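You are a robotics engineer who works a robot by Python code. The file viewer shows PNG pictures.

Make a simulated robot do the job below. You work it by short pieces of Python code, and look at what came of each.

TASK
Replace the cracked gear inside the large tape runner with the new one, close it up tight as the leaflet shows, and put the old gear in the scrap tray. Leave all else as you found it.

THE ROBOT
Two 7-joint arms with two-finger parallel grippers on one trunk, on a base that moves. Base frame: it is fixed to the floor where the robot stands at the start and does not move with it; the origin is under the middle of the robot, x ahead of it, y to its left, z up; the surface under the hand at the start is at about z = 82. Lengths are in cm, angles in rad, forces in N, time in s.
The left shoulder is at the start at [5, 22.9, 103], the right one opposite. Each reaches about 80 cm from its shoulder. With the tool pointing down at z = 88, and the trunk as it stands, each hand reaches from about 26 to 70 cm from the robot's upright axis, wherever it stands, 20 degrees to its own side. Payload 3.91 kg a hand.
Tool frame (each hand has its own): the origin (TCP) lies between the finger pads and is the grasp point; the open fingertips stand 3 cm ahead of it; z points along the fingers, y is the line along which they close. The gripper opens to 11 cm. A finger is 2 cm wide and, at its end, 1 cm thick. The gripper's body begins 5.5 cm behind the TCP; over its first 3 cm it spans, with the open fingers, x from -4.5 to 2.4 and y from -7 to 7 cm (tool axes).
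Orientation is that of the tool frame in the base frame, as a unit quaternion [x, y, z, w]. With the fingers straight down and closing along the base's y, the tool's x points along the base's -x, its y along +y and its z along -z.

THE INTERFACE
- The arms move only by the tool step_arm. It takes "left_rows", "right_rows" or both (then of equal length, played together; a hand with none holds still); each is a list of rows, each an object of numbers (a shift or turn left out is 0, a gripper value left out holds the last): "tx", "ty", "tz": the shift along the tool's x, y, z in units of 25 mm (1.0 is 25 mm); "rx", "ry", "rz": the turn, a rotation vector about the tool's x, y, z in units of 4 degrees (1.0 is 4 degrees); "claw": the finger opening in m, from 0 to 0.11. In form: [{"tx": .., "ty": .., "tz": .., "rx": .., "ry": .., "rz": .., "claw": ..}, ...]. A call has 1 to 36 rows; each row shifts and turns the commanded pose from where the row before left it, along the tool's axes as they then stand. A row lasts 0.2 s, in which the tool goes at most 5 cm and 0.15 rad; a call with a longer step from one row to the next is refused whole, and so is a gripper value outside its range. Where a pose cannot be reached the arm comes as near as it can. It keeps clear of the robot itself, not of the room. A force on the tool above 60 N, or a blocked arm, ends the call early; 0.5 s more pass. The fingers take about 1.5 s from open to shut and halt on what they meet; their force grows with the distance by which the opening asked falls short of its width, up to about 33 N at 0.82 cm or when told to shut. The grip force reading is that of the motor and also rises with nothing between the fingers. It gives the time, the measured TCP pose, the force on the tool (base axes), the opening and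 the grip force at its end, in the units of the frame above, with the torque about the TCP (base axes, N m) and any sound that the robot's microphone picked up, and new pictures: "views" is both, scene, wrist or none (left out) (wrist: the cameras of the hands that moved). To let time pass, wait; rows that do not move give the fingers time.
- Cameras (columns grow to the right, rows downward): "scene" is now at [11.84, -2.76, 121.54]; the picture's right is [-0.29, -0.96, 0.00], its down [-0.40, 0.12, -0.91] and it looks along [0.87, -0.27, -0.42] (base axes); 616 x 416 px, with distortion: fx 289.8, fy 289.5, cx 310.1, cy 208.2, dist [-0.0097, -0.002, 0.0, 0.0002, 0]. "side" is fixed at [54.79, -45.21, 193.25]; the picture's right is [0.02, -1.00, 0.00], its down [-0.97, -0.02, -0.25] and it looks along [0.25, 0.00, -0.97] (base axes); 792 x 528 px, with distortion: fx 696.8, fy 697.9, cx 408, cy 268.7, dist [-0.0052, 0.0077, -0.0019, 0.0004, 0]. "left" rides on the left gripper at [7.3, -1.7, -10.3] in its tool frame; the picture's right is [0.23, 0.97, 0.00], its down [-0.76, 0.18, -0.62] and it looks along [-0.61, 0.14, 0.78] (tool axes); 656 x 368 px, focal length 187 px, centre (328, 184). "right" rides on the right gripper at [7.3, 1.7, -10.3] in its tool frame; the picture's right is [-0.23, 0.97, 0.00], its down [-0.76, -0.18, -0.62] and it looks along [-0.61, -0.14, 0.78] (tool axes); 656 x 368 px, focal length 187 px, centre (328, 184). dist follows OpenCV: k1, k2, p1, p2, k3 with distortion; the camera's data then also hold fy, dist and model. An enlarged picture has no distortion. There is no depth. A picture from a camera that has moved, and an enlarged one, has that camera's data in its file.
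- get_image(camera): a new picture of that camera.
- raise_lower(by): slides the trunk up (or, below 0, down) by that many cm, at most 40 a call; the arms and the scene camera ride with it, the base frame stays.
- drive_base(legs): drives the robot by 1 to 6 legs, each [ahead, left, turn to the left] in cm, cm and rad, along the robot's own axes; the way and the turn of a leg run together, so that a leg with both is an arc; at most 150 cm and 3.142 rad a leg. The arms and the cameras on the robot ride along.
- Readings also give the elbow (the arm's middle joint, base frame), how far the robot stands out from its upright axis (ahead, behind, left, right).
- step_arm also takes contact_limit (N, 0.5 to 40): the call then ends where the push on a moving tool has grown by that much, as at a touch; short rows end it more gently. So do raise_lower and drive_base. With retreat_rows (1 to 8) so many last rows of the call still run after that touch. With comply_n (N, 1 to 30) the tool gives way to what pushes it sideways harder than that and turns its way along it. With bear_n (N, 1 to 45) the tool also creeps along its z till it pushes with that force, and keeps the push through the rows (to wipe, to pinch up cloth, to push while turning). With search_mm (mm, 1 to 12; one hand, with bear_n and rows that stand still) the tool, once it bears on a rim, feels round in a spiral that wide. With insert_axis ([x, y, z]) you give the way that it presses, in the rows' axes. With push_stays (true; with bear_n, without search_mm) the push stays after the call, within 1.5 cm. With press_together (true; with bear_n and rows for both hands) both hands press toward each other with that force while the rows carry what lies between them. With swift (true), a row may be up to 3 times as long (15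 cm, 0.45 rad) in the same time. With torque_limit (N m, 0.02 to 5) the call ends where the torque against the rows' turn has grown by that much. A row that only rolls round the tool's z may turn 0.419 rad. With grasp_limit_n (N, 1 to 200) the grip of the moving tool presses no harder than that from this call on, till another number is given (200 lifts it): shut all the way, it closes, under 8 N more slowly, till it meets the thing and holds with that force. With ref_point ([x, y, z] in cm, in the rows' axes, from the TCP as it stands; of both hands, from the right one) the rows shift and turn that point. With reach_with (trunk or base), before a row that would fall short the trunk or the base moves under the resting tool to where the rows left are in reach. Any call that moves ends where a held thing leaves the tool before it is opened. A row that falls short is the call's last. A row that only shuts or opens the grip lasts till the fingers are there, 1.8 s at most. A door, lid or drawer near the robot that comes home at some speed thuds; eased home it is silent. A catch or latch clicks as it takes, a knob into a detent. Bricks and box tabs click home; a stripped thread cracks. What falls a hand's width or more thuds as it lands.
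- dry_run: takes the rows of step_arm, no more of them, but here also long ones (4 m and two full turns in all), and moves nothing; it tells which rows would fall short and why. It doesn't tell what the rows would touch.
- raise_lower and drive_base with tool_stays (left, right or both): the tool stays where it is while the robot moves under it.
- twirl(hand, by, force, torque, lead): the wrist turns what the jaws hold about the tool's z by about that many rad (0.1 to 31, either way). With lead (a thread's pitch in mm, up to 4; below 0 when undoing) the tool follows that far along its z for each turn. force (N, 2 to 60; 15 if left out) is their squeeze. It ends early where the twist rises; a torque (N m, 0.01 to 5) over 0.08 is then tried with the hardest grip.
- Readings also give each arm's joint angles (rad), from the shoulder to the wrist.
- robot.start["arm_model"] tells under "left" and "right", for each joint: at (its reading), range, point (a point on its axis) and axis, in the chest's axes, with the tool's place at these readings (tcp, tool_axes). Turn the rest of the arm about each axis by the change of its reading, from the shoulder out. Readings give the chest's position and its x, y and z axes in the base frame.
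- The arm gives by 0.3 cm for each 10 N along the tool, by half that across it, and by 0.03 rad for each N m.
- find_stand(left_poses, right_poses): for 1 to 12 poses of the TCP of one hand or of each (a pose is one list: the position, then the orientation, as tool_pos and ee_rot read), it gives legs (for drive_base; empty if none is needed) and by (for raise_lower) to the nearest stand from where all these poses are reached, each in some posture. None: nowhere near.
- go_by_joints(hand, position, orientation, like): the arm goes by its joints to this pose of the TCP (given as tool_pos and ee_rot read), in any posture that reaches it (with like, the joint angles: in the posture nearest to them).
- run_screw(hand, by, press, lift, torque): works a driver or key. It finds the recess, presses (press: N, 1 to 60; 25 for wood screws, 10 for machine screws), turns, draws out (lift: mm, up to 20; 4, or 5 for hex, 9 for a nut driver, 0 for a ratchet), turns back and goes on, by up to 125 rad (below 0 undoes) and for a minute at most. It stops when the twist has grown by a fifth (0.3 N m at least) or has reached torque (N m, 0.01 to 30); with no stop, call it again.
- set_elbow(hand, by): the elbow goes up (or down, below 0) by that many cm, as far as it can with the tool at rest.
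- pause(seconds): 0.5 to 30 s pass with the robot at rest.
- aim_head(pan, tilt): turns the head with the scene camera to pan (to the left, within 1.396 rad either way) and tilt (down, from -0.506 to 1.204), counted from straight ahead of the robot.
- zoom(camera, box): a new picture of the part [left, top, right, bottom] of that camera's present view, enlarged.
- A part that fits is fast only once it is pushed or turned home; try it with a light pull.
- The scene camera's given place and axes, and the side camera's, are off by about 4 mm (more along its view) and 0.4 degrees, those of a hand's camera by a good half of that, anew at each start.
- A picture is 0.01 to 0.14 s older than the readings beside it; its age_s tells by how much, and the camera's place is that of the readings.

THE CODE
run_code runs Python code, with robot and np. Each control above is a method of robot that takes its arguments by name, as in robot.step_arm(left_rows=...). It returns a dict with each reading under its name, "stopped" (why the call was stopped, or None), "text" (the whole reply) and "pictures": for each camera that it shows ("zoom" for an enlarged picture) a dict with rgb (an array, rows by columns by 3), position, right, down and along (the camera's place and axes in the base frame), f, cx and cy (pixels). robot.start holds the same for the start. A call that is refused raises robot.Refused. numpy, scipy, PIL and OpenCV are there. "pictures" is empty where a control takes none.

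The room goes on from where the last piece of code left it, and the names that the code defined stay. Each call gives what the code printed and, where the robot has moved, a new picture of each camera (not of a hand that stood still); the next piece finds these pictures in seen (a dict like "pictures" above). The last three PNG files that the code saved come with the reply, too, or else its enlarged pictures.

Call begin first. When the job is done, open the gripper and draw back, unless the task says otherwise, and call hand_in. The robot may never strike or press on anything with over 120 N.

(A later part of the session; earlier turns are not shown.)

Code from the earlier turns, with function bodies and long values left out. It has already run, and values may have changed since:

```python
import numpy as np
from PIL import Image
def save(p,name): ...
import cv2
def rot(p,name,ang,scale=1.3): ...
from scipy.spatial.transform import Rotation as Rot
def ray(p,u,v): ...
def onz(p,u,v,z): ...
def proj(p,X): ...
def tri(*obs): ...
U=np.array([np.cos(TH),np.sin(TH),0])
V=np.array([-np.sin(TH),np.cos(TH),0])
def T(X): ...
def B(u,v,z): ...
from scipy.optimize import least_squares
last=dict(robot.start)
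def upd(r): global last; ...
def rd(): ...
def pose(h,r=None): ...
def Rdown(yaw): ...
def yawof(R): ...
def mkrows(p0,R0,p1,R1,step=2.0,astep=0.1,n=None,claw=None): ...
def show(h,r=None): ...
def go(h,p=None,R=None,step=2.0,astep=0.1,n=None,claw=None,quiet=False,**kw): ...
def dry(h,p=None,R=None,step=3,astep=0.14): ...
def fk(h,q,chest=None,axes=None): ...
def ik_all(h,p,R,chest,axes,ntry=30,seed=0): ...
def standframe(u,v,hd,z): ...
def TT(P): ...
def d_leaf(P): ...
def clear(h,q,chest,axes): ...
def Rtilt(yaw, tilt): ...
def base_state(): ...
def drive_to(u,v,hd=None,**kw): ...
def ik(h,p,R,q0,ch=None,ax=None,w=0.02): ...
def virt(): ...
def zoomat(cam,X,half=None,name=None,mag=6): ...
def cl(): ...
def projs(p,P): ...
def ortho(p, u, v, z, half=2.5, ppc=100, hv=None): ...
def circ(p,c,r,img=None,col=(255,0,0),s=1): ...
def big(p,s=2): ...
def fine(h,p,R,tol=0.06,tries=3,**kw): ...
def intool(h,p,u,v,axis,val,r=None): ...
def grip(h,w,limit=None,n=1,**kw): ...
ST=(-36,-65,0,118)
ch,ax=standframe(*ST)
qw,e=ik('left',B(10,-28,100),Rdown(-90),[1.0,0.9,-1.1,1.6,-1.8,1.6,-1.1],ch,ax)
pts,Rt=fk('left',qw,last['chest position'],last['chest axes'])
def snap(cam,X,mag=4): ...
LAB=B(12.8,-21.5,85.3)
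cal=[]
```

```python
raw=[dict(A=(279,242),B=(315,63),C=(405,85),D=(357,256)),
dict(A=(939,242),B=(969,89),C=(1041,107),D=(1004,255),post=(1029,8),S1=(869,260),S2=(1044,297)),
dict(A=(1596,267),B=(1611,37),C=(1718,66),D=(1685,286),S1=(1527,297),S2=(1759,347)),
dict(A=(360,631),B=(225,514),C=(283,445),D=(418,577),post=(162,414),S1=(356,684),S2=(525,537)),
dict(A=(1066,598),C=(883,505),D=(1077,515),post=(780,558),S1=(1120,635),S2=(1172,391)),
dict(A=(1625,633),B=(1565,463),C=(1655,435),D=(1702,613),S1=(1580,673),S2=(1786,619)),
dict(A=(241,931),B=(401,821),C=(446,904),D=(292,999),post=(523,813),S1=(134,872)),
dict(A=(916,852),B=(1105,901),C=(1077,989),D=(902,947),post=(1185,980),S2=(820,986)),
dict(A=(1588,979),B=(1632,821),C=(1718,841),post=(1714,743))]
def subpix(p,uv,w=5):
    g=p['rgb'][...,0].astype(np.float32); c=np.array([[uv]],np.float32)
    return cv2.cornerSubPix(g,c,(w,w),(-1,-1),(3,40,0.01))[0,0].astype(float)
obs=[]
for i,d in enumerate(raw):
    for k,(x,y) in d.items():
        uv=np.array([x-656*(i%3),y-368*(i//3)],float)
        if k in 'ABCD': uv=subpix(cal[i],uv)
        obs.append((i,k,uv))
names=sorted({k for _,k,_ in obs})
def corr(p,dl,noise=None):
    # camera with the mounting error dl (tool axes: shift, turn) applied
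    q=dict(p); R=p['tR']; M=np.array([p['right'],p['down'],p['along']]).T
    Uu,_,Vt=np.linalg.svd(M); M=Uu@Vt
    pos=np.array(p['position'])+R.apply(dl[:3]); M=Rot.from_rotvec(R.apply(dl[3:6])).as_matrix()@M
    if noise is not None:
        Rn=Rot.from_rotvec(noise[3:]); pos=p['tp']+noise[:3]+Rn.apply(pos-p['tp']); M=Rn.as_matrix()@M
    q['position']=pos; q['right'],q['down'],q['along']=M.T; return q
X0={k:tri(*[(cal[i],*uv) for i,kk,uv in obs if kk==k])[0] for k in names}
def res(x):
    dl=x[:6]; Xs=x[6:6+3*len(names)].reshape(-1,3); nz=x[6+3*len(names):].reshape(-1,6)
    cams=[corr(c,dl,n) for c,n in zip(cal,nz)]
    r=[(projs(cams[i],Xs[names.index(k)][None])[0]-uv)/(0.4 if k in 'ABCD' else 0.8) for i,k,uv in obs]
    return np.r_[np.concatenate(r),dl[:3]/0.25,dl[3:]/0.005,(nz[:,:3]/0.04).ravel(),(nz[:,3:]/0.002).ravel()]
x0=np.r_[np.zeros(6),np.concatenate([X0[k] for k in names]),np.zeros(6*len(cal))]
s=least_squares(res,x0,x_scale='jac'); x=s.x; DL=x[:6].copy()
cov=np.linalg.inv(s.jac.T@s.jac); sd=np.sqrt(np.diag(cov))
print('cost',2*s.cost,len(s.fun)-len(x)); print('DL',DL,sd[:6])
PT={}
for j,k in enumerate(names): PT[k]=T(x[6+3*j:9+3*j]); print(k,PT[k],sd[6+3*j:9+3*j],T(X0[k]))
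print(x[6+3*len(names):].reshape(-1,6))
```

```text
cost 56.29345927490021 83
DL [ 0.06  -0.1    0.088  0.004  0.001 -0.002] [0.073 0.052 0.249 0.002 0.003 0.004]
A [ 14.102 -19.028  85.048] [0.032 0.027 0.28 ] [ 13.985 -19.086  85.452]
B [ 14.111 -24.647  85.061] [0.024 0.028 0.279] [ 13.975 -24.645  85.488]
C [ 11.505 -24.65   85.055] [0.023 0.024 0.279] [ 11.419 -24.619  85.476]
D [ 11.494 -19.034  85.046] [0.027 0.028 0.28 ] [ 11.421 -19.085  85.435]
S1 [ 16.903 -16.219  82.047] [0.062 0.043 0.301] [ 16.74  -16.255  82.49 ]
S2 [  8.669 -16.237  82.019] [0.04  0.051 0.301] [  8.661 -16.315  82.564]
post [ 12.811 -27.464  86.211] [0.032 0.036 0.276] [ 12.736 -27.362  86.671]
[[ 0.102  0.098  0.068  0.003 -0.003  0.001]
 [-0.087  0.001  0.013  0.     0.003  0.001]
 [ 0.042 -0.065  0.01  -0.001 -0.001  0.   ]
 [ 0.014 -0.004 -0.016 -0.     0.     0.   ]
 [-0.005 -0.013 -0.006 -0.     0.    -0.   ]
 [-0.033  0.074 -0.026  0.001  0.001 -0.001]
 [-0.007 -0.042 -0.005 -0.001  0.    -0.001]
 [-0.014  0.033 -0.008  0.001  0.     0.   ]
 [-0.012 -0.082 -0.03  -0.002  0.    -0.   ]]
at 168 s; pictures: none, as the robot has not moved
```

```python
go('left',B(12.8,-21.5,92),Rdown(-90),claw=0.004)
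grip('left',0.004)
go('left',B(12.8,-21.5,89.6),Rdown(-90),step=0.6,contact_limit=3)
r=go('left',B(12.8,-21.5,87.6),Rdown(-90),step=0.08,contact_limit=2.5)
r=rd(); show('left')
zt=snap('left',B(12.8,-21.5,85.4),mag=5); save(zt,'z1.png')
zoomat('scene',B(12.8,-23,85.4),name='z2.png')
go('left',B(12.8,-21.5,92),Rdown(-90))
```

```text
left uvz [ 12.732 -21.602  92.03 ] yaw -89.82 zdir [ 0.002  0.008 -1.   ] F [ 0.3 -0.  -0.5] Tq [ 0.03 -0.02 -0.01] w 1.77 g 0.1 | stop: None []
left uvz [ 12.718 -21.6    92.02 ] yaw -89.82 zdir [ 0.001  0.006 -1.   ] F [-0.4 -0.   0.3] Tq [-0.04 -0.03  0.01] w 0.77 g 0.1 | stop: None []
left uvz [ 12.955 -21.305  89.59 ] yaw -90.33 zdir [ 0.002  0.008 -1.   ] F [-0.1  0.4  1. ] Tq [ 0.05 -0.02  0.03] w 0.37 g 0.1 | stop: None []
left uvz [ 12.719 -21.586  88.61 ] yaw -90.23 zdir [ 0.002 -0.005 -1.   ] F [ 0.3 -1.   0.7] Tq [-0.02 -0.05 -0.01] w 0.37 g 0.0 | stop: stopped in row 16 (left hand): the force on the tool changed by as much as was asked; the commanded pose now lies on the row's line, as far along as the tool got []
left uvz [ 12.727 -21.58   88.61 ] yaw -90.23 zdir [ 0.002 -0.005 -1.   ] F [-0.7 -0.6  0.9] Tq [ 0.02 -0.01  0.  ] w 0.36 g 0.0 | stop: None []
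left uvz [ 12.957 -21.483  91.85 ] yaw -89.66 zdir [-0.002  0.001 -1.   ] F [-0.7  0.6 -1. ] Tq [-0.03  0.02 -0.01] w 0.41 g 0.1 | stop: None []
at 177 s; pictures: scene, left, side, z1.png, z2.png
```

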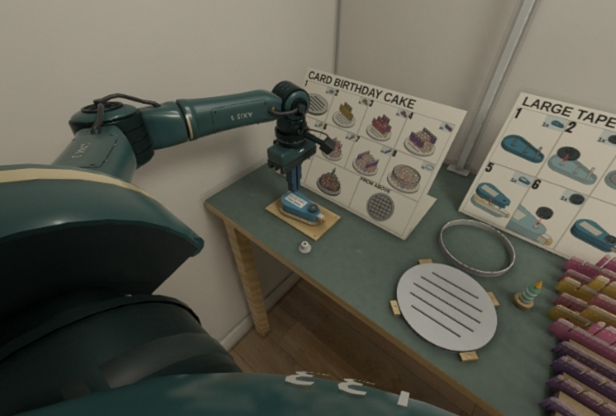

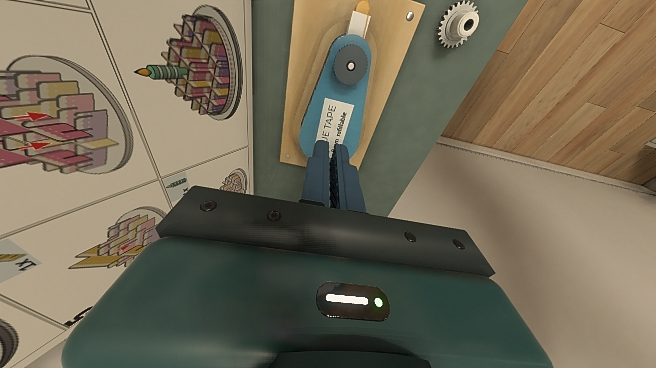

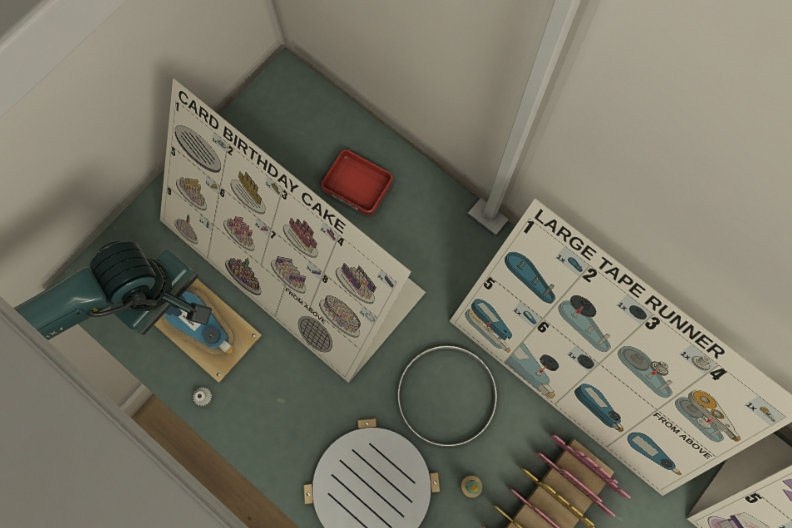

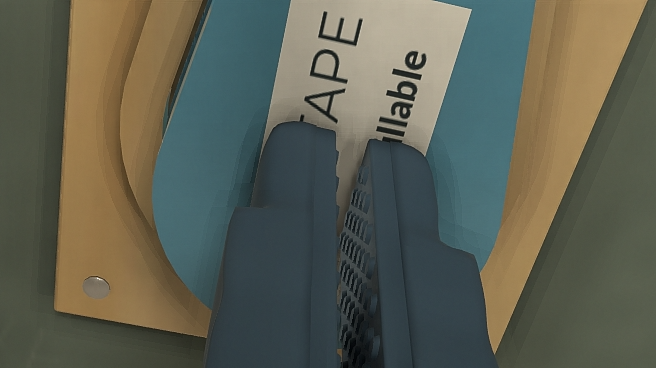

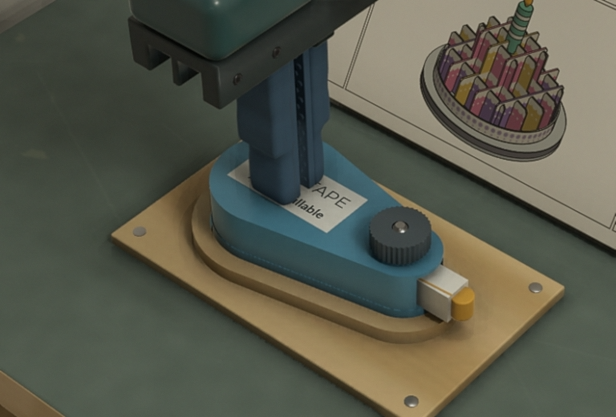

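```python
iA=names.index('A')
def res2(x): return np.r_[res(x),(x[6+3*iA+2]-85.58)/0.03]
s=least_squares(res2,x,x_scale='jac'); x=s.x; DL=x[:6].copy(); print('DL',DL,2*s.cost)
for j,k in enumerate(names): PT[k]=T(x[6+3*j:9+3*j]); print(k,PT[k])
calc=[corr(c,DL,n) for c,n in zip(cal,x[6+3*len(names):].reshape(-1,6))]
# commanded-pose tracker
CMD={}
def sync(h='left'): CMD[h]=pose(h)
sync()
LOG=[]
def mv(uvz=None,yaw=None,R=None,h='left',step=2.0,astep=0.1,n=None,claw=None,quiet=False,hold=0,**kw):
    p0,R0=CMD[h]; p=p0 if uvz is None else B(*uvz); R=(R0 if yaw is None else Rdown(yaw)) if R is None else R
    rows=mkrows(p0,R0,p,R,step,astep,n,claw)+[{}]*hold
    assert len(rows)<=36
    r=upd(robot.step_arm(**{h+'_rows':rows},**kw))
    pm,Rm=pose(h)
    if r['stopped']:
        d=p-p0; rv=(R0.inv()*R).as_rotvec()
        t=np.clip((pm-p0)@d/(d@d),0,1) if np.linalg.norm(d)>5*np.linalg.norm(rv) else np.clip((R0.inv()*Rm).as_rotvec()@rv/max(rv@rv,1e-9),0,1)
        CMD[h]=(p0+t*d,R0*Rot.from_rotvec(t*rv))
    else: CMD[h]=(p,R)
    e=T(pm)-T(CMD[h][0]); er=(Rm*CMD[h][1].inv()).as_rotvec(); LOG.append(np.r_[e,er@U,er@V,er[2]])
    if not quiet or r['stopped']: show(h)
    return r
def rebias(n=6,h='left'):
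    b=np.mean(LOG[-n:],axis=0); p,R=CMD[h]; CMD[h]=(p+b[0]*U+b[1]*V+np.array([0,0,b[2]]),Rot.from_rotvec(b[3]*U+b[4]*V+np.array([0,0,b[5]]))*R); LOG.clear(); print('bias',b)
mv((12.8,-10-12,104),-90,claw=0.035,quiet=True)
ref_side=zoomat('side',B(12.8,-24,85),name='z1.png'); ref_scene=zoomat('scene',B(12.8,-24,85),name='z2.png')
for z in (100,97,95,93,92): mv((12.81,-27.46,z),-90,quiet=True)
print(np.array(LOG)); rebias()
mv((12.81,-27.46,91),-90)
zn=snap('left',B(12.81,-27.46,86.3),mag=6); save(zn,'z3.png')
```

```text
DL [ 0.039 -0.096 -0.333  0.003  0.    -0.002] 59.88751128699085
A [ 14.089 -19.043  85.574]
B [ 14.1   -24.634  85.582]
C [ 11.506 -24.638  85.577]
D [ 11.493 -19.05   85.571]
S1 [ 16.875 -16.249  82.595]
S2 [  8.683 -16.269  82.568]
post [ 12.807 -27.439  86.723]
[[-0.167  0.267  0.08   0.004 -0.002 -0.003]
 [-0.212 -0.079  0.     0.006 -0.001 -0.003]
 [-0.183  0.124  0.09   0.003  0.001 -0.003]
 [-0.026 -0.07   0.23   0.004 -0.002 -0.003]
 [-0.132 -0.13   0.2    0.004 -0.002 -0.003]
 [-0.02  -0.014  0.21   0.003  0.001 -0.003]]
bias [-0.123  0.016  0.135  0.004 -0.001 -0.003]
left uvz [ 12.855 -27.331  91.08 ] yaw -90.07 zdir [ 0.004 -0.002 -1.   ] F [-0.5  0.3  0. ] Tq [-0.06  0.03  0.03] w 3.49 g 0.0 | stop: None []
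at 184 s; pictures: scene, left, side, z1.png, z2.png, z3.png
```

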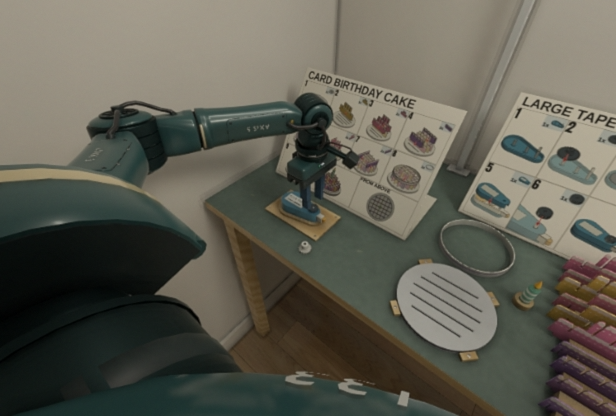

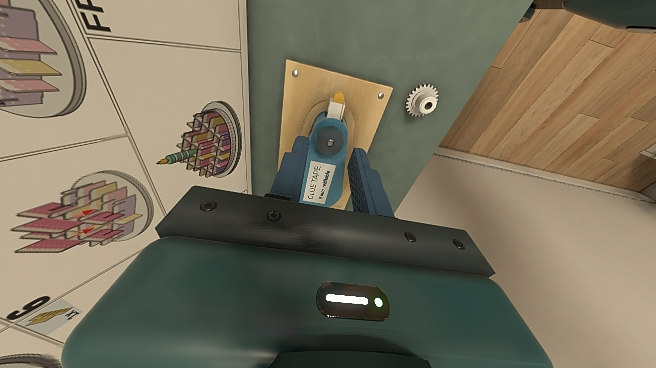

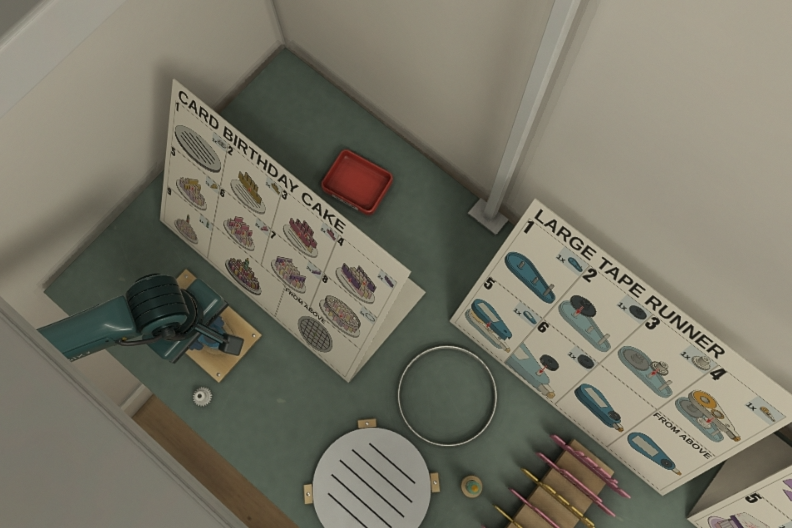

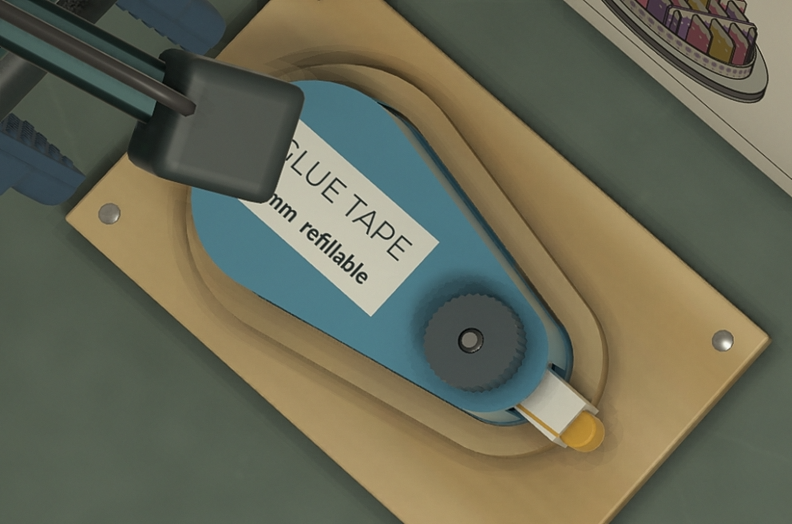

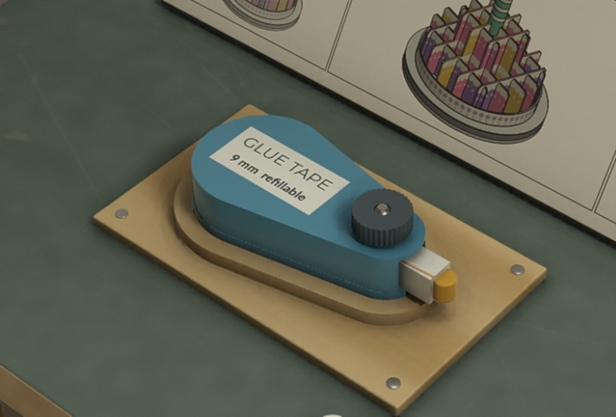

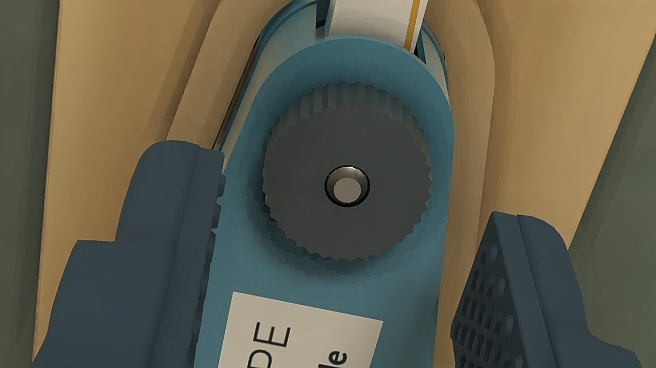

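```python
cp=np.mean([c['tR'].inv().apply(c['position']-c['tp']) for c in cal],axis=0)
cM=np.mean([c['tR'].inv().as_matrix()@np.array([c['right'],c['down'],c['along']]).T for c in cal],axis=0)
Uu,_,Vt=np.linalg.svd(cM); cM=Uu@Vt
CP=cp+DL[:3]; CM=Rot.from_rotvec(DL[3:]).as_matrix()@cM
print(cp,CP)
def tcam(p):
    q=dict(p); q['position']=CP; q['right'],q['down'],q['along']=CM.T; return q
def wcam(p,tp=None,tR=None):
    tp=p['cp'] if tp is None else tp; tR=p['cR'] if tR is None else tR
    q=dict(p); q['position']=tp+tR.apply(CP); q['right'],q['down'],q['along']=(tR.as_matrix()@CM).T; return q
def snap(X,mag=6,name=None,cam='left'):
    z=zoomat(cam,B(*X),mag=mag,name=name); z['tp'],z['tR']=pose('left'); z['cp'],z['cR']=CMD['left']; return z
zn['cp'],zn['cR']=CMD['left']
print('post in tool',onz(tcam(zn),347,190,91-86.723))
for uv in [(232,292),(383,320)]:
    uv=subpix(zn,uv); print('label',T(onz(wcam(zn),*uv,85.58)))
print('post',T(onz(wcam(zn),347,190,86.723)))
for uv in [(263,182),(433,190),(345,107),(340,261)]: print(T(onz(wcam(zn),*uv,86.55)))
```

```text
[  7.319  -1.674 -10.293] [  7.358  -1.77  -10.626]
post in tool [0.179 0.047 4.277]
label [ 14.033 -24.872  85.58 ]
label [ 11.461 -24.88   85.58 ]
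post [ 12.763 -27.639  86.723]
[ 13.962 -27.397  86.55 ]
[ 11.517 -27.847  86.55 ]
[ 13.067 -28.777  86.55 ]
[ 12.566 -26.379  86.55 ]
at 184 s; pictures: none, as the robot has not moved
```

```python
def setcmd(uvz): CMD['left']=(B(*uvz),CMD['left'][1])
setcmd((12.85,-27.33,91.1))
mv((12.81,-27.44,88.8),-90,step=0.4,contact_limit=3,hold=1)
zn1=snap((12.81,-27.44,86.3),mag=6,name='z1.png')
print(proj(wcam(zn1),B(12.81,-27.44,86.723)))
zoomat('scene',B(12.8,-26,86),name='z2.png');
print(last['text'])
```

```text
left uvz [ 12.816 -27.569  88.67 ] yaw -90.07 zdir [ 0.003 -0.004 -1.   ] F [ 0.1 -0.   0. ] Tq [0.   0.01 0.02] w 3.49 g 0.0 | stop: None []
[332.639 181.328]
t: 185.2
left_tool_pos: [70.76, -14.72, 88.67]
left_ee_rot: [-0.43, 0.903, -0.002, -0.001]
left_force: [0.1, -0.1, 0.0]
left_torque: [0.01, 0.01, 0.02]
left_width: 3.49
left_grasp_force: 0.0
left_joint angles: [1.155, 1.061, -1.321, 1.527, -1.763, 1.442, -1.115]
left_elbow: [56.62, 11.79, 111.8]
right_tool_pos: [29.67, -65.05, 115.02]
right_ee_rot: [0.335, 0.942, 0.0, 0.0]
right_force: [0.0, -0.9, -0.3]
right_torque: [-0.02, 0.01, 0.02]
right_width: 11.0
right_grasp_force: 0.0
right_joint angles: [1.672, 0.829, -1.203, 1.559, -1.501, 2.012, -2.382]
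right_elbow: [2.49, -65.21, 121.22]
left joints allow a turn about the tool's z of: [1.745, -4.189]
trunk travel left (down, up): [-40.2, 10.1]
robot x, y, heading: [9.9, -13.18, -0.685]
stands out: [53.8, 29.5, 55.4, 51.5]
chest position: [9.51, -13.36, 118.16]
chest axes: [[0.7747, -0.6323, 0.0], [0.6323, 0.7747, -0.0001], [0.0, 0.0, 1.0]]
head pan, tilt: [0.702, 0.752]
at 185 s; pictures: scene, left, side, z1.png, z2.png
```

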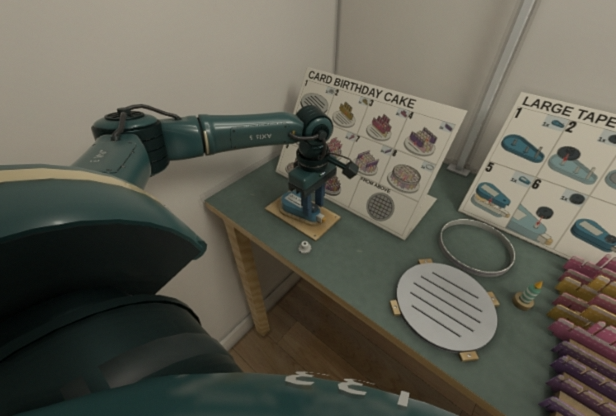

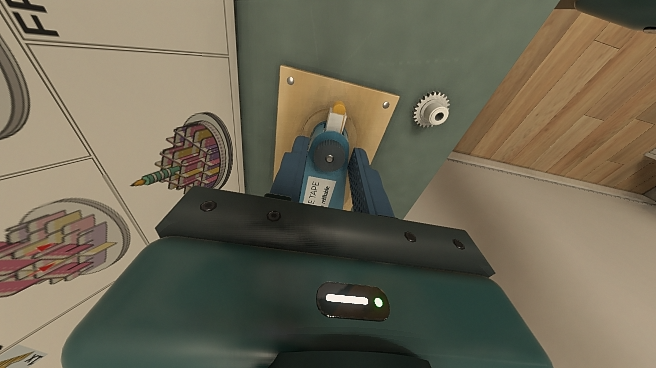

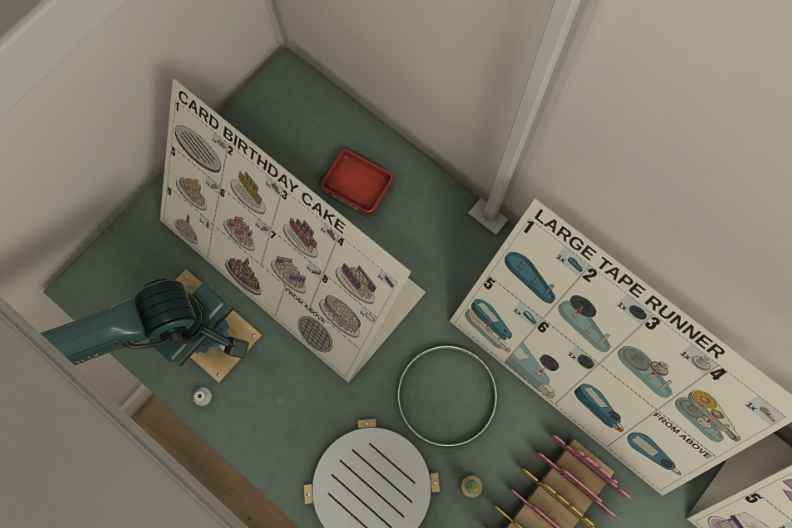

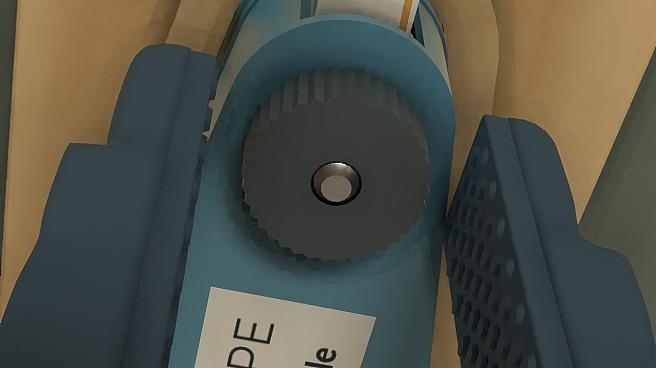

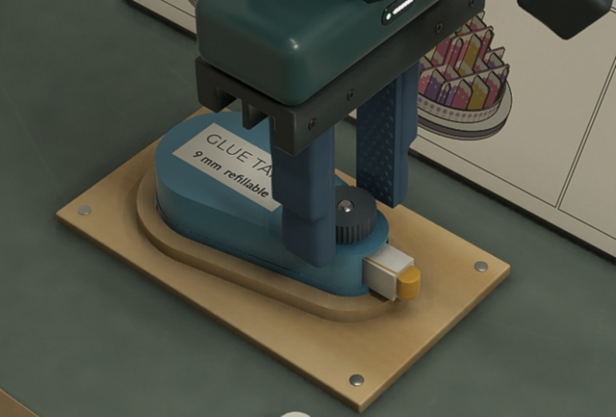

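```python
mv((12.79,-27.40,88.83),-90,hold=1)
grip('left',0.0,22,n=4)
zn2=snap((12.81,-27.44,86.3),mag=6,name='z1.png')
for yaw in (-87,-84,-80,-74,-65,-50):
    r=mv(yaw=yaw,astep=0.03,hold=3,torque_limit=0.45)
    if r['stopped']: break
zn3=snap((12.81,-27.44,86.3),mag=6,name='z2.png')
```

```text
left uvz [ 12.749 -27.597  88.73 ] yaw -90.07 zdir [ 0.003 -0.004 -1.   ] F [ 0.1 -0.   1. ] Tq [0.   0.   0.04] w 3.49 g 0.1 | stop: None []
left uvz [ 12.763 -27.599  88.73 ] yaw -90.07 zdir [ 0.003 -0.004 -1.   ] F [ 0.6  0.5 -0.2] Tq [0.01 0.02 0.01] w 2.37 g 18.9 | stop: None []
left uvz [ 12.78  -27.572  88.75 ] yaw -87.36 zdir [ 0.006 -0.007 -1.   ] F [ 2.3  0.7 -0.1] Tq [ 0.03 -0.15 -0.14] w 2.37 g 19.3 | stop: None []
left uvz [ 12.778 -27.586  88.77 ] yaw -84.13 zdir [ 0.004 -0.002 -1.   ] F [2.8 0.6 0.5] Tq [ 0.04 -0.11 -0.14] w 2.37 g 18.7 | stop: None []
left uvz [ 12.848 -27.465  88.88 ] yaw -80.33 zdir [ 0.003 -0.003 -1.   ] F [ 3.  -0.4 -0.4] Tq [ 0.04 -0.15 -0.1 ] w 2.37 g 18.5 | stop: None []
left uvz [ 12.807 -27.447  88.89 ] yaw -74.16 zdir [ 0.004 -0.008 -1.   ] F [ 2.2 -1.4  0.7] Tq [-0.03 -0.11 -0.11] w 2.37 g 19.5 | stop: None []
left uvz [ 12.846 -27.48   88.85 ] yaw -65.13 zdir [ 0.001 -0.004 -1.   ] F [1.1 0.5 0.4] Tq [ 0.04 -0.07 -0.07] w 2.38 g 19.1 | stop: None []
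left uvz [ 12.79  -27.474  88.86 ] yaw -50.19 zdir [ 0.004 -0.    -1.   ] F [-0.2 -0.1 -0.3] Tq [ 0.05  0.   -0.03] w 2.38 g 19.3 | stop: None []
at 197 s; pictures: scene, left, side, z1.png, z2.png
```

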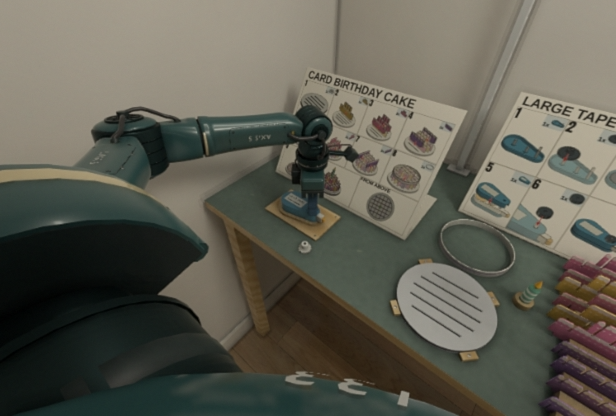

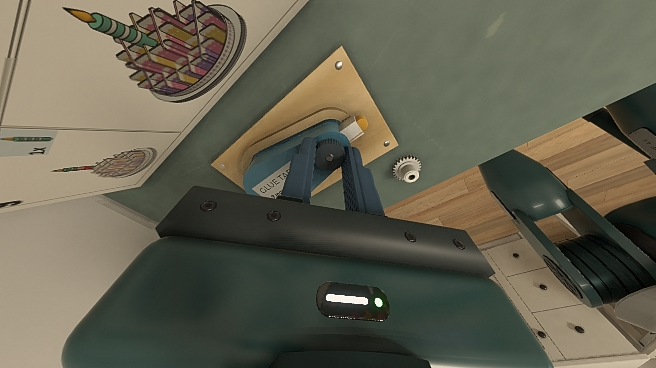

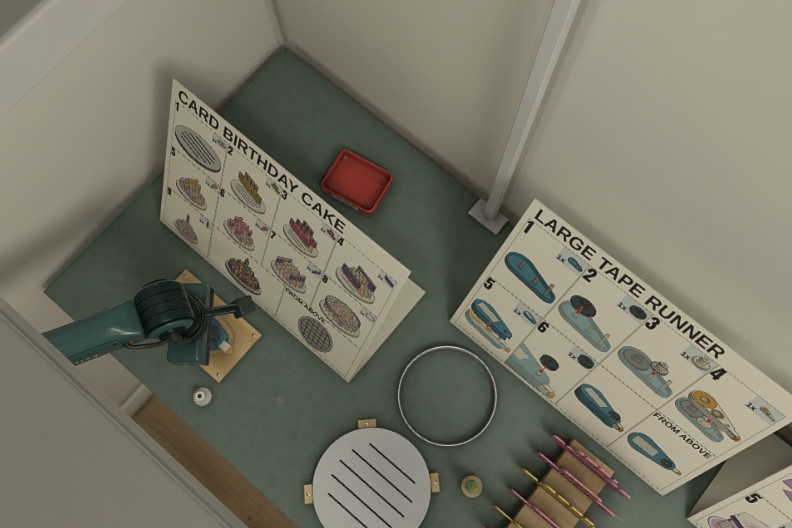

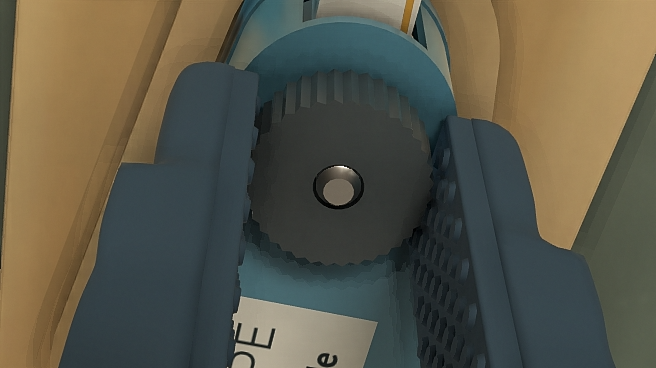

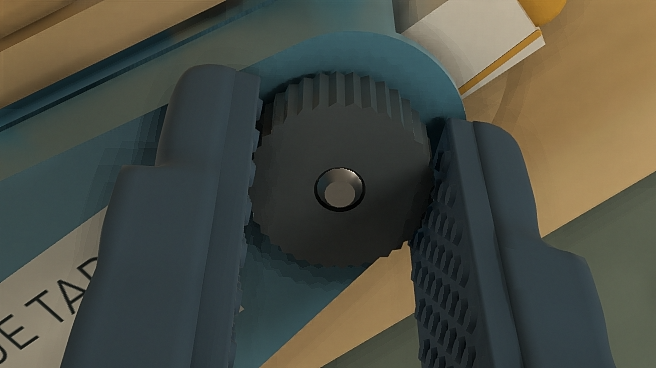

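```python
NU,NV=12.79,-27.40
turned=40.0; ZN=88.83
def yaw_to(y0,y1,z0,z1,n=None,**kw):
    # roll about the upright axis from yaw y0 to y1 (deg), height z0 to z1
    n=n or int(np.ceil(abs(y1-y0)/16))
    return mv((NU,NV,z1),y1,n=n,**kw)
r=yaw_to(-50,5,ZN,ZN+0.02,hold=2,torque_limit=0.3); turned+=55
ims=[]
def nutshot():
    z=snap((12.81,-27.44,CMD['left'][0][2]-2.5),mag=6); ims.append(z); return z
nutshot()
for k in range(2):
    grip('left',0.032,n=1)
    yaw_to(5,-85,0,ZN,quiet=True); yaw_to(-85,-170,0,ZN,quiet=True)
    grip('left',0.0,14,n=3)
    r=yaw_to(-170,-80,0,ZN+0.025,quiet=True,torque_limit=0.3); 
    if r['stopped']: break
    r=yaw_to(-80,5,0,ZN+0.05,hold=3,torque_limit=0.3); turned+=175
    nutshot()
    if r['stopped']: break
print(turned,last['left_joint angles'])
Image.fromarray(np.hstack([big(i,2)[100:620,400:950] for i in [zn2]+ims])).save('z1.png')
zoomat('scene',B(12.8,-26,86),name='z2.png');
```

```text
left uvz [ 12.818 -27.477  88.89 ] yaw 5.17 zdir [ 0.002 -0.006 -1.   ] F [-0.7 -1.6  0.3] Tq [-0.01  0.02  0.02] w 2.38 g 18.9 | stop: None []
left uvz [ 12.804 -27.475  88.89 ] yaw 5.17 zdir [ 0.002 -0.006 -1.   ] F [-0.1  0.1  0.3] Tq [-0.03  0.03  0.  ] w 3.17 g 0.0 | stop: None []
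left uvz [ 12.726 -27.474  88.88 ] yaw -170.07 zdir [-0.004 -0.002 -1.   ] F [ 0.6 -0.1  0. ] Tq [0.02 0.02 0.  ] w 2.44 g 11.3 | stop: None []
left uvz [ 12.876 -27.532  88.84 ] yaw 5.03 zdir [ 0.01  -0.003 -1.   ] F [ 2.2 -0.2  3.3] Tq [ 0.04 -0.11 -0.04] w 2.44 g 11.7 | stop: None []
left uvz [ 12.779 -27.444  88.88 ] yaw 5.39 zdir [ 0.008 -0.003 -1.   ] F [-0.8  0.5  0.6] Tq [0.01 0.06 0.02] w 3.23 g 0.1 | stop: None []
left uvz [ 12.807 -27.511  88.7  ] yaw -169.85 zdir [ 0.001 -0.002 -1.   ] F [-0.5  0.1 -0.6] Tq [ 0.01 -0.   -0.02] w 2.41 g 12.3 | stop: None []
left uvz [ 12.692 -27.591  88.72 ] yaw 5.06 zdir [ 0.005 -0.002 -1.   ] F [ 1.2 -2.3  1.7] Tq [ 0.05 -0.02 -0.03] w 2.41 g 12.2 | stop: None []
445.0 [1.094, 1.054, -1.232, 1.529, -1.794, 1.477, 0.538]
at 217 s; pictures: scene, left, side, z2.png
```

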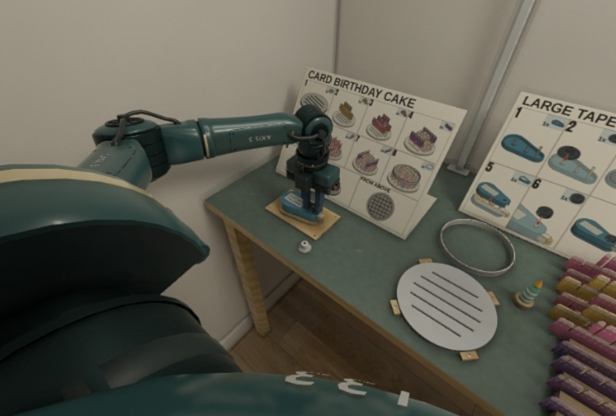

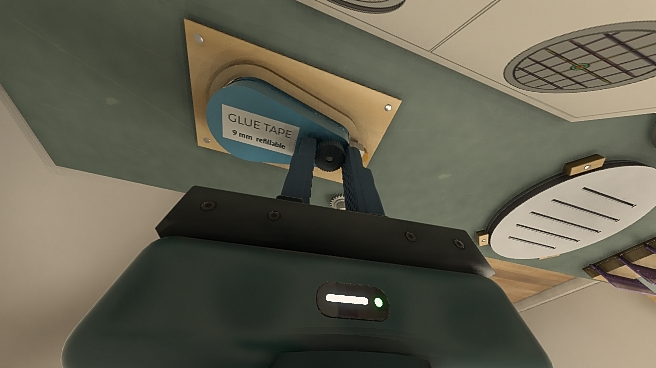

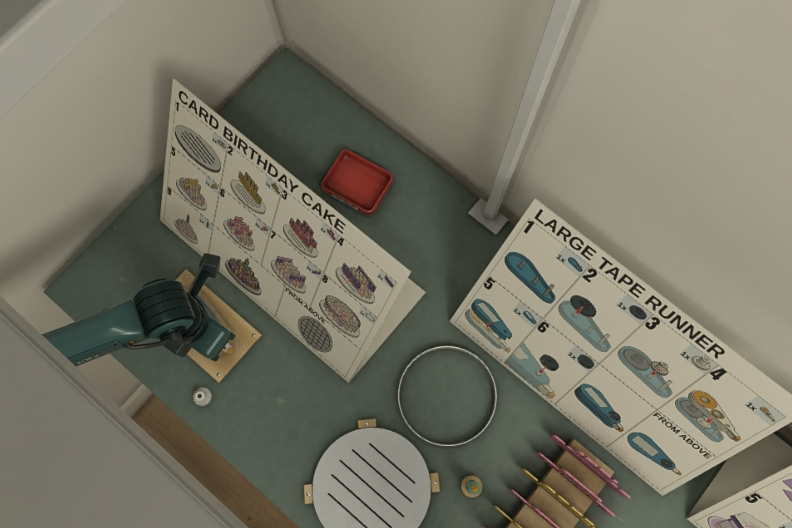

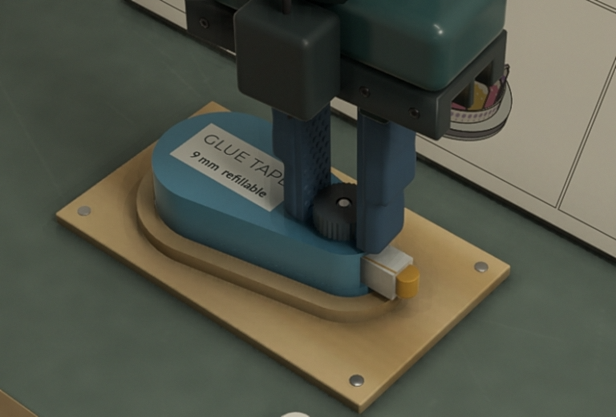

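View /workdir/runs/start0/z1.png

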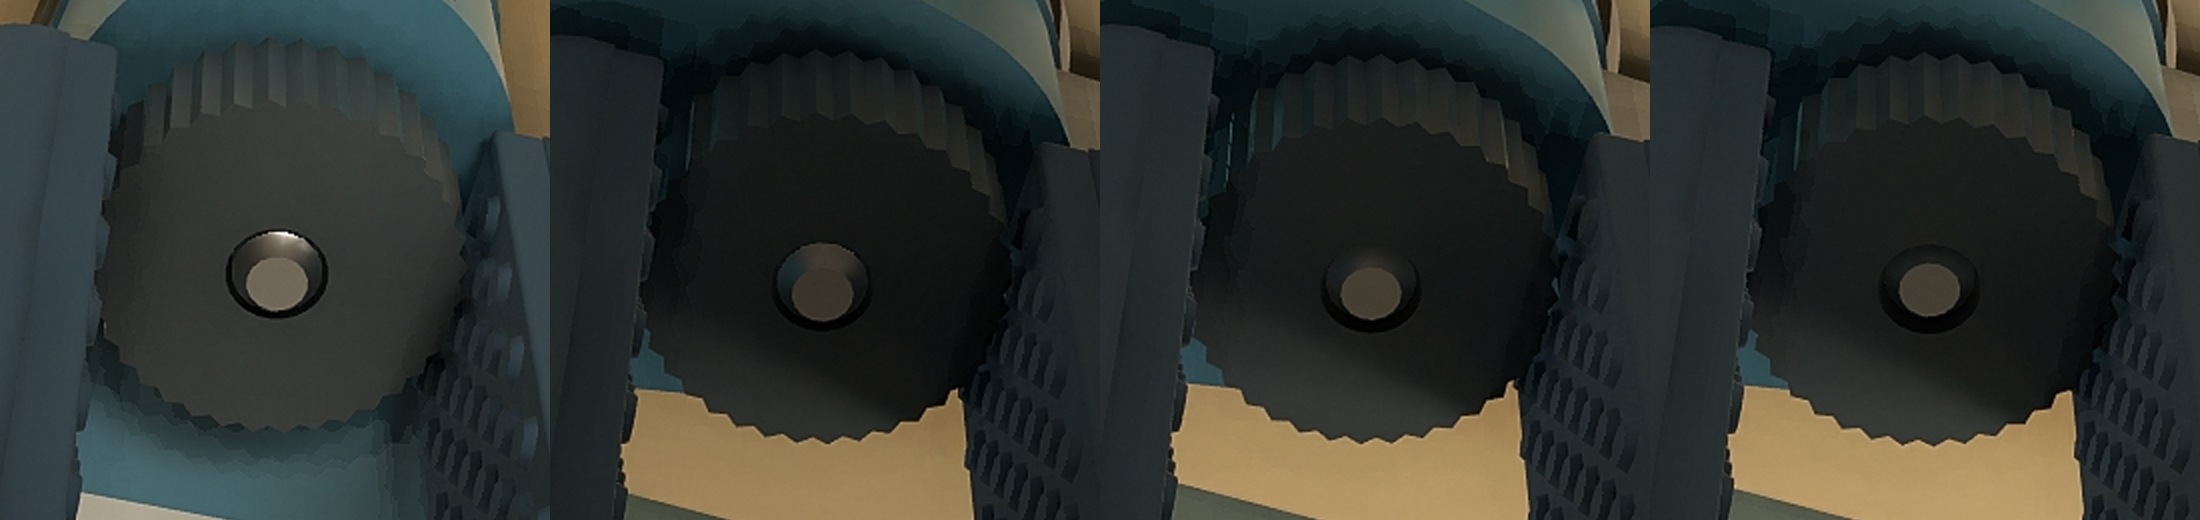

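```python
NU,NV=12.80,-27.37
def zn_now(): return ZN+0.1*turned/360
def undo_stroke():
    global turned
    r=robot.step_arm(left_rows=[{'claw':0.032},{}]); upd(r)
    z=zn_now()
    yaw_to(5,-85,0,z,quiet=True); yaw_to(-85,-175,0,z,quiet=True)
    upd(robot.step_arm(left_rows=[{'claw':0.0},{},{}],grasp_limit_n=14))
    r=yaw_to(-175,-85,0,z+0.025,quiet=True,torque_limit=0.3)
    if r['stopped']: return False
    r=yaw_to(-85,5,0,z+0.05,hold=3,torque_limit=0.3); turned+=180
    return not r['stopped']
ims=[]
for k in range(6):
    ok=undo_stroke()
    if k%2==1 or not ok: nutshot()
    if not ok: break
print(turned)
def bright(a,g=0.6): return (255*(a/255.)**g).astype(np.uint8)
Image.fromarray(bright(np.hstack([big(i,2)[100:620,400:950] for i in ims]))).save('n1.png')
zoomat('scene',B(12.8,-26,86),name='n2.png');
```

```text
left uvz [ 12.819 -27.398  88.89 ] yaw 5.39 zdir [ 0.    -0.006 -1.   ] F [ 1.2 -2.3  0.7] Tq [ 0.01 -0.01 -0.01] w 2.41 g 12.8 | stop: None []
left uvz [ 12.742 -27.525  88.94 ] yaw 5.03 zdir [ 0.006 -0.004 -1.   ] F [-0.   0.4  1.1] Tq [ 0.01 -0.02 -0.01] w 2.44 g 13.1 | stop: None []
left uvz [ 12.771 -27.514  88.92 ] yaw 5.39 zdir [ 0.004 -0.005 -1.   ] F [ 1.1 -0.3  3.3] Tq [-0.02 -0.03 -0.04] w 2.42 g 13.0 | stop: None []
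left uvz [ 12.743 -27.511  88.78 ] yaw 5.03 zdir [ 0.001 -0.002 -1.   ] F [-0.1  0.6  0.5] Tq [ 0.06 -0.01  0.05] w 2.42 g 13.1 | stop: None []
left uvz [ 12.774 -27.422  88.84 ] yaw 5.28 zdir [ 0.006 -0.004 -1.   ] F [ 2.9 -1.7  2.1] Tq [-0.05  0.03  0.01] w 2.41 g 12.1 | stop: None []
left uvz [ 12.781 -27.352  88.94 ] yaw 5.17 zdir [ 0.  0. -1.] F [ 1.4 -0.6  0.3] Tq [ 0.   -0.04  0.  ] w 2.41 g 11.4 | stop: None []
1525.0
at 271 s; pictures: scene, side, n1.png, n2.png
```

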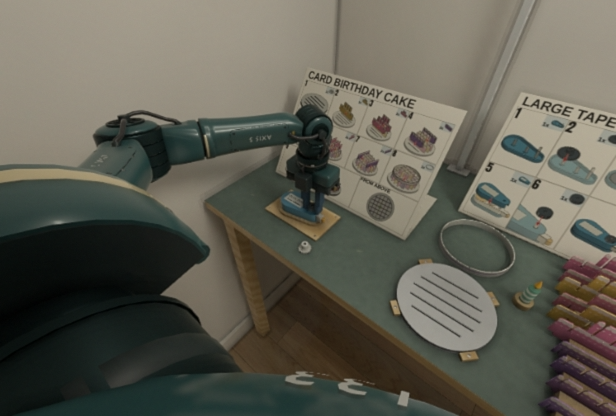

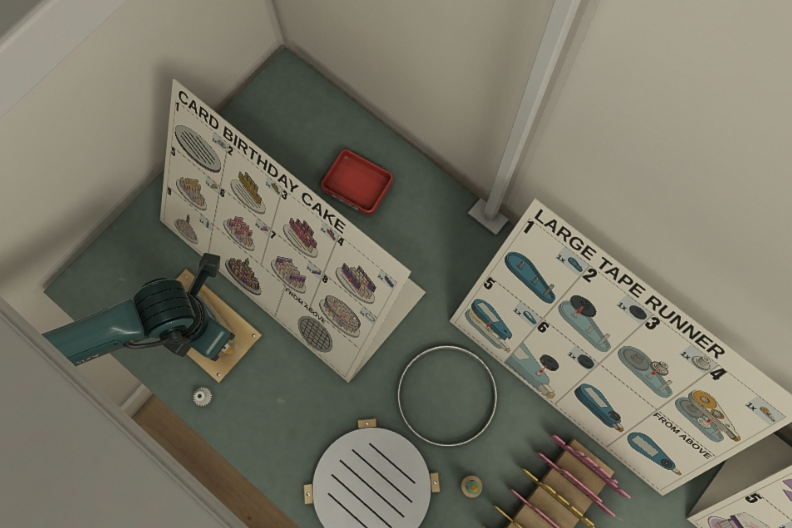

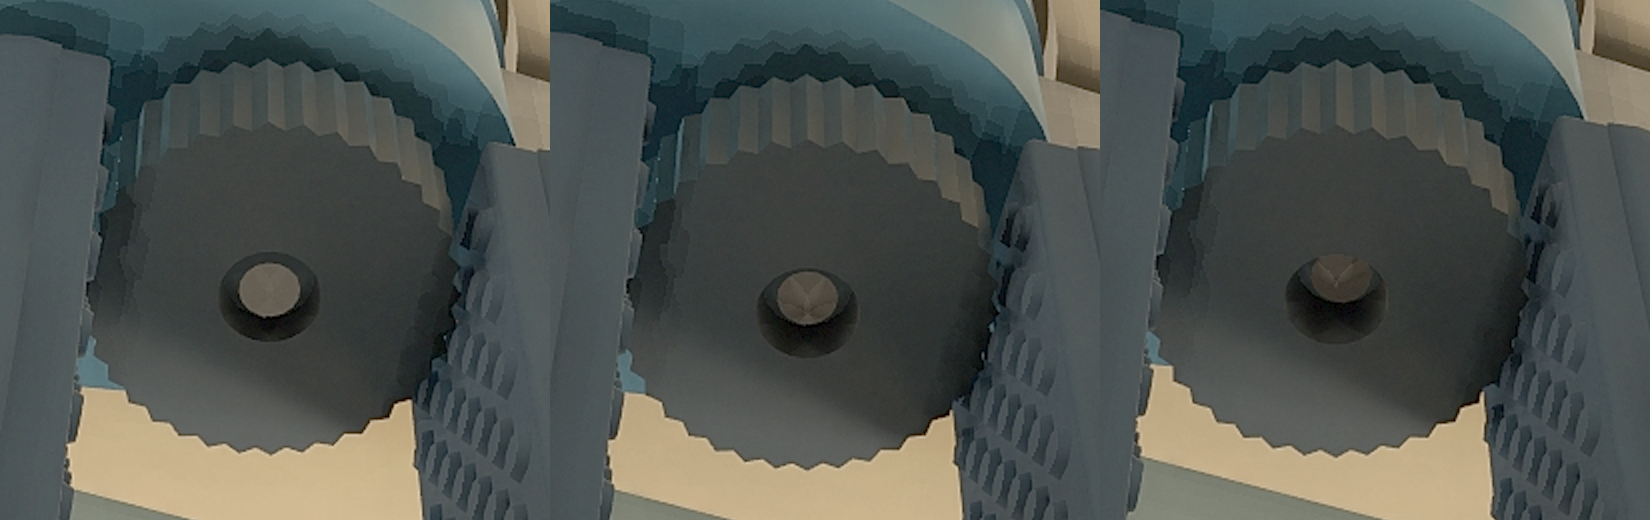

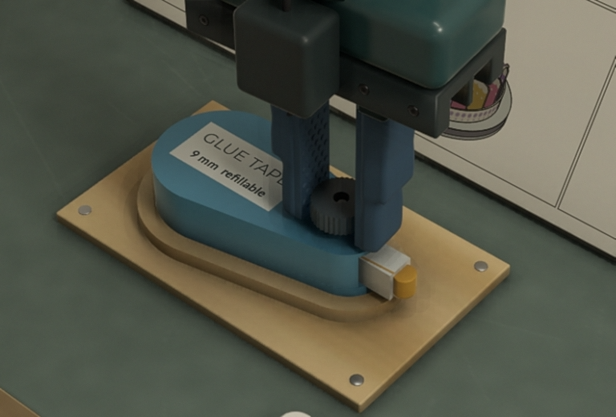

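```python
ALPHA=0.35
def mv(uvz=None,yaw=None,R=None,h='left',step=2.0,astep=0.1,n=None,claw=None,quiet=False,hold=0,blend=True,**kw):
    p0,R0=CMD[h]; p=p0 if uvz is None else B(*uvz); R=(R0 if yaw is None else Rdown(yaw)) if R is None else R
    rows=mkrows(p0,R0,p,R,step,astep,n,claw)+[{}]*hold
    assert len(rows)<=36
    r=upd(robot.step_arm(**{h+'_rows':rows},**kw))
    pm,Rm=pose(h)
    if r['stopped']:
        d=p-p0; rv=(R0.inv()*R).as_rotvec()
        t=np.clip((pm-p0)@d/max(d@d,1e-9),0,1) if np.linalg.norm(d)>5*np.linalg.norm(rv) else np.clip((R0.inv()*Rm).as_rotvec()@rv/max(rv@rv,1e-9),0,1)
        p,R=(p0+t*d,R0*Rot.from_rotvec(t*rv))
    e=T(pm)-T(p); er=(Rm*R.inv()).as_rotvec(); LOG.append(np.r_[e,er@U,er@V,er[2]])
    if blend and np.linalg.norm(r[h+'_force'])<4: p=p+ALPHA*(pm-p); R=Rot.from_rotvec(0.25*er)*R
    CMD[h]=(p,R)
    if not quiet or r['stopped']: show(h)
    return r
def rel(du=0,dv=0,dz=0,dyaw=0,h='left',**kw):
    p,R=CMD[h]; kw.setdefault('blend',False)
    return mv(T(p)+np.array([du,dv,dz]),R=Rot.from_rotvec([0,0,np.radians(dyaw)])*R,h=h,**kw)
print(np.array(LOG)[-12:])
setcmd((12.78,-27.43,88.9))
ims=[ims[-1]]
rel(dz=0.2,step=0.1,hold=3); nutshot()
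Image.fromarray(bright(np.hstack([big(i,2)[100:620,400:950] for i in ims]))).save('n1.png')
zoomat('scene',B(12.8,-26,86),name='n2.png');
```

```text
[[-0.073 -0.09  -0.334 -0.001  0.003  0.001]
 [-0.044 -0.093 -0.264 -0.001 -0.003 -0.001]
 [ 0.001 -0.133 -0.339 -0.001 -0.002 -0.001]
 [-0.057 -0.141 -0.374 -0.002 -0.001  0.001]
 [-0.016 -0.096 -0.384  0.     0.     0.004]
 [-0.076  0.01  -0.264  0.001 -0.002  0.003]
 [-0.034 -0.058 -0.319 -0.01  -0.002  0.001]
 [-0.026 -0.052 -0.364 -0.004 -0.006  0.005]
 [-0.032 -0.044 -0.354 -0.003  0.003  0.001]
 [-0.043 -0.015 -0.364 -0.004  0.    -0.003]
 [-0.03  -0.094 -0.359 -0.002 -0.004  0.005]
 [-0.019  0.018 -0.314  0.     0.     0.003]]
left uvz [ 12.712 -27.408  89.11 ] yaw 5.03 zdir [ 0.  0. -1.] F [-0.5 -0.2  0.7] Tq [-0.02 -0.02  0.03] w 2.41 g 11.4 | stop: None []
at 272 s; pictures: scene, side, n1.png, n2.png
```

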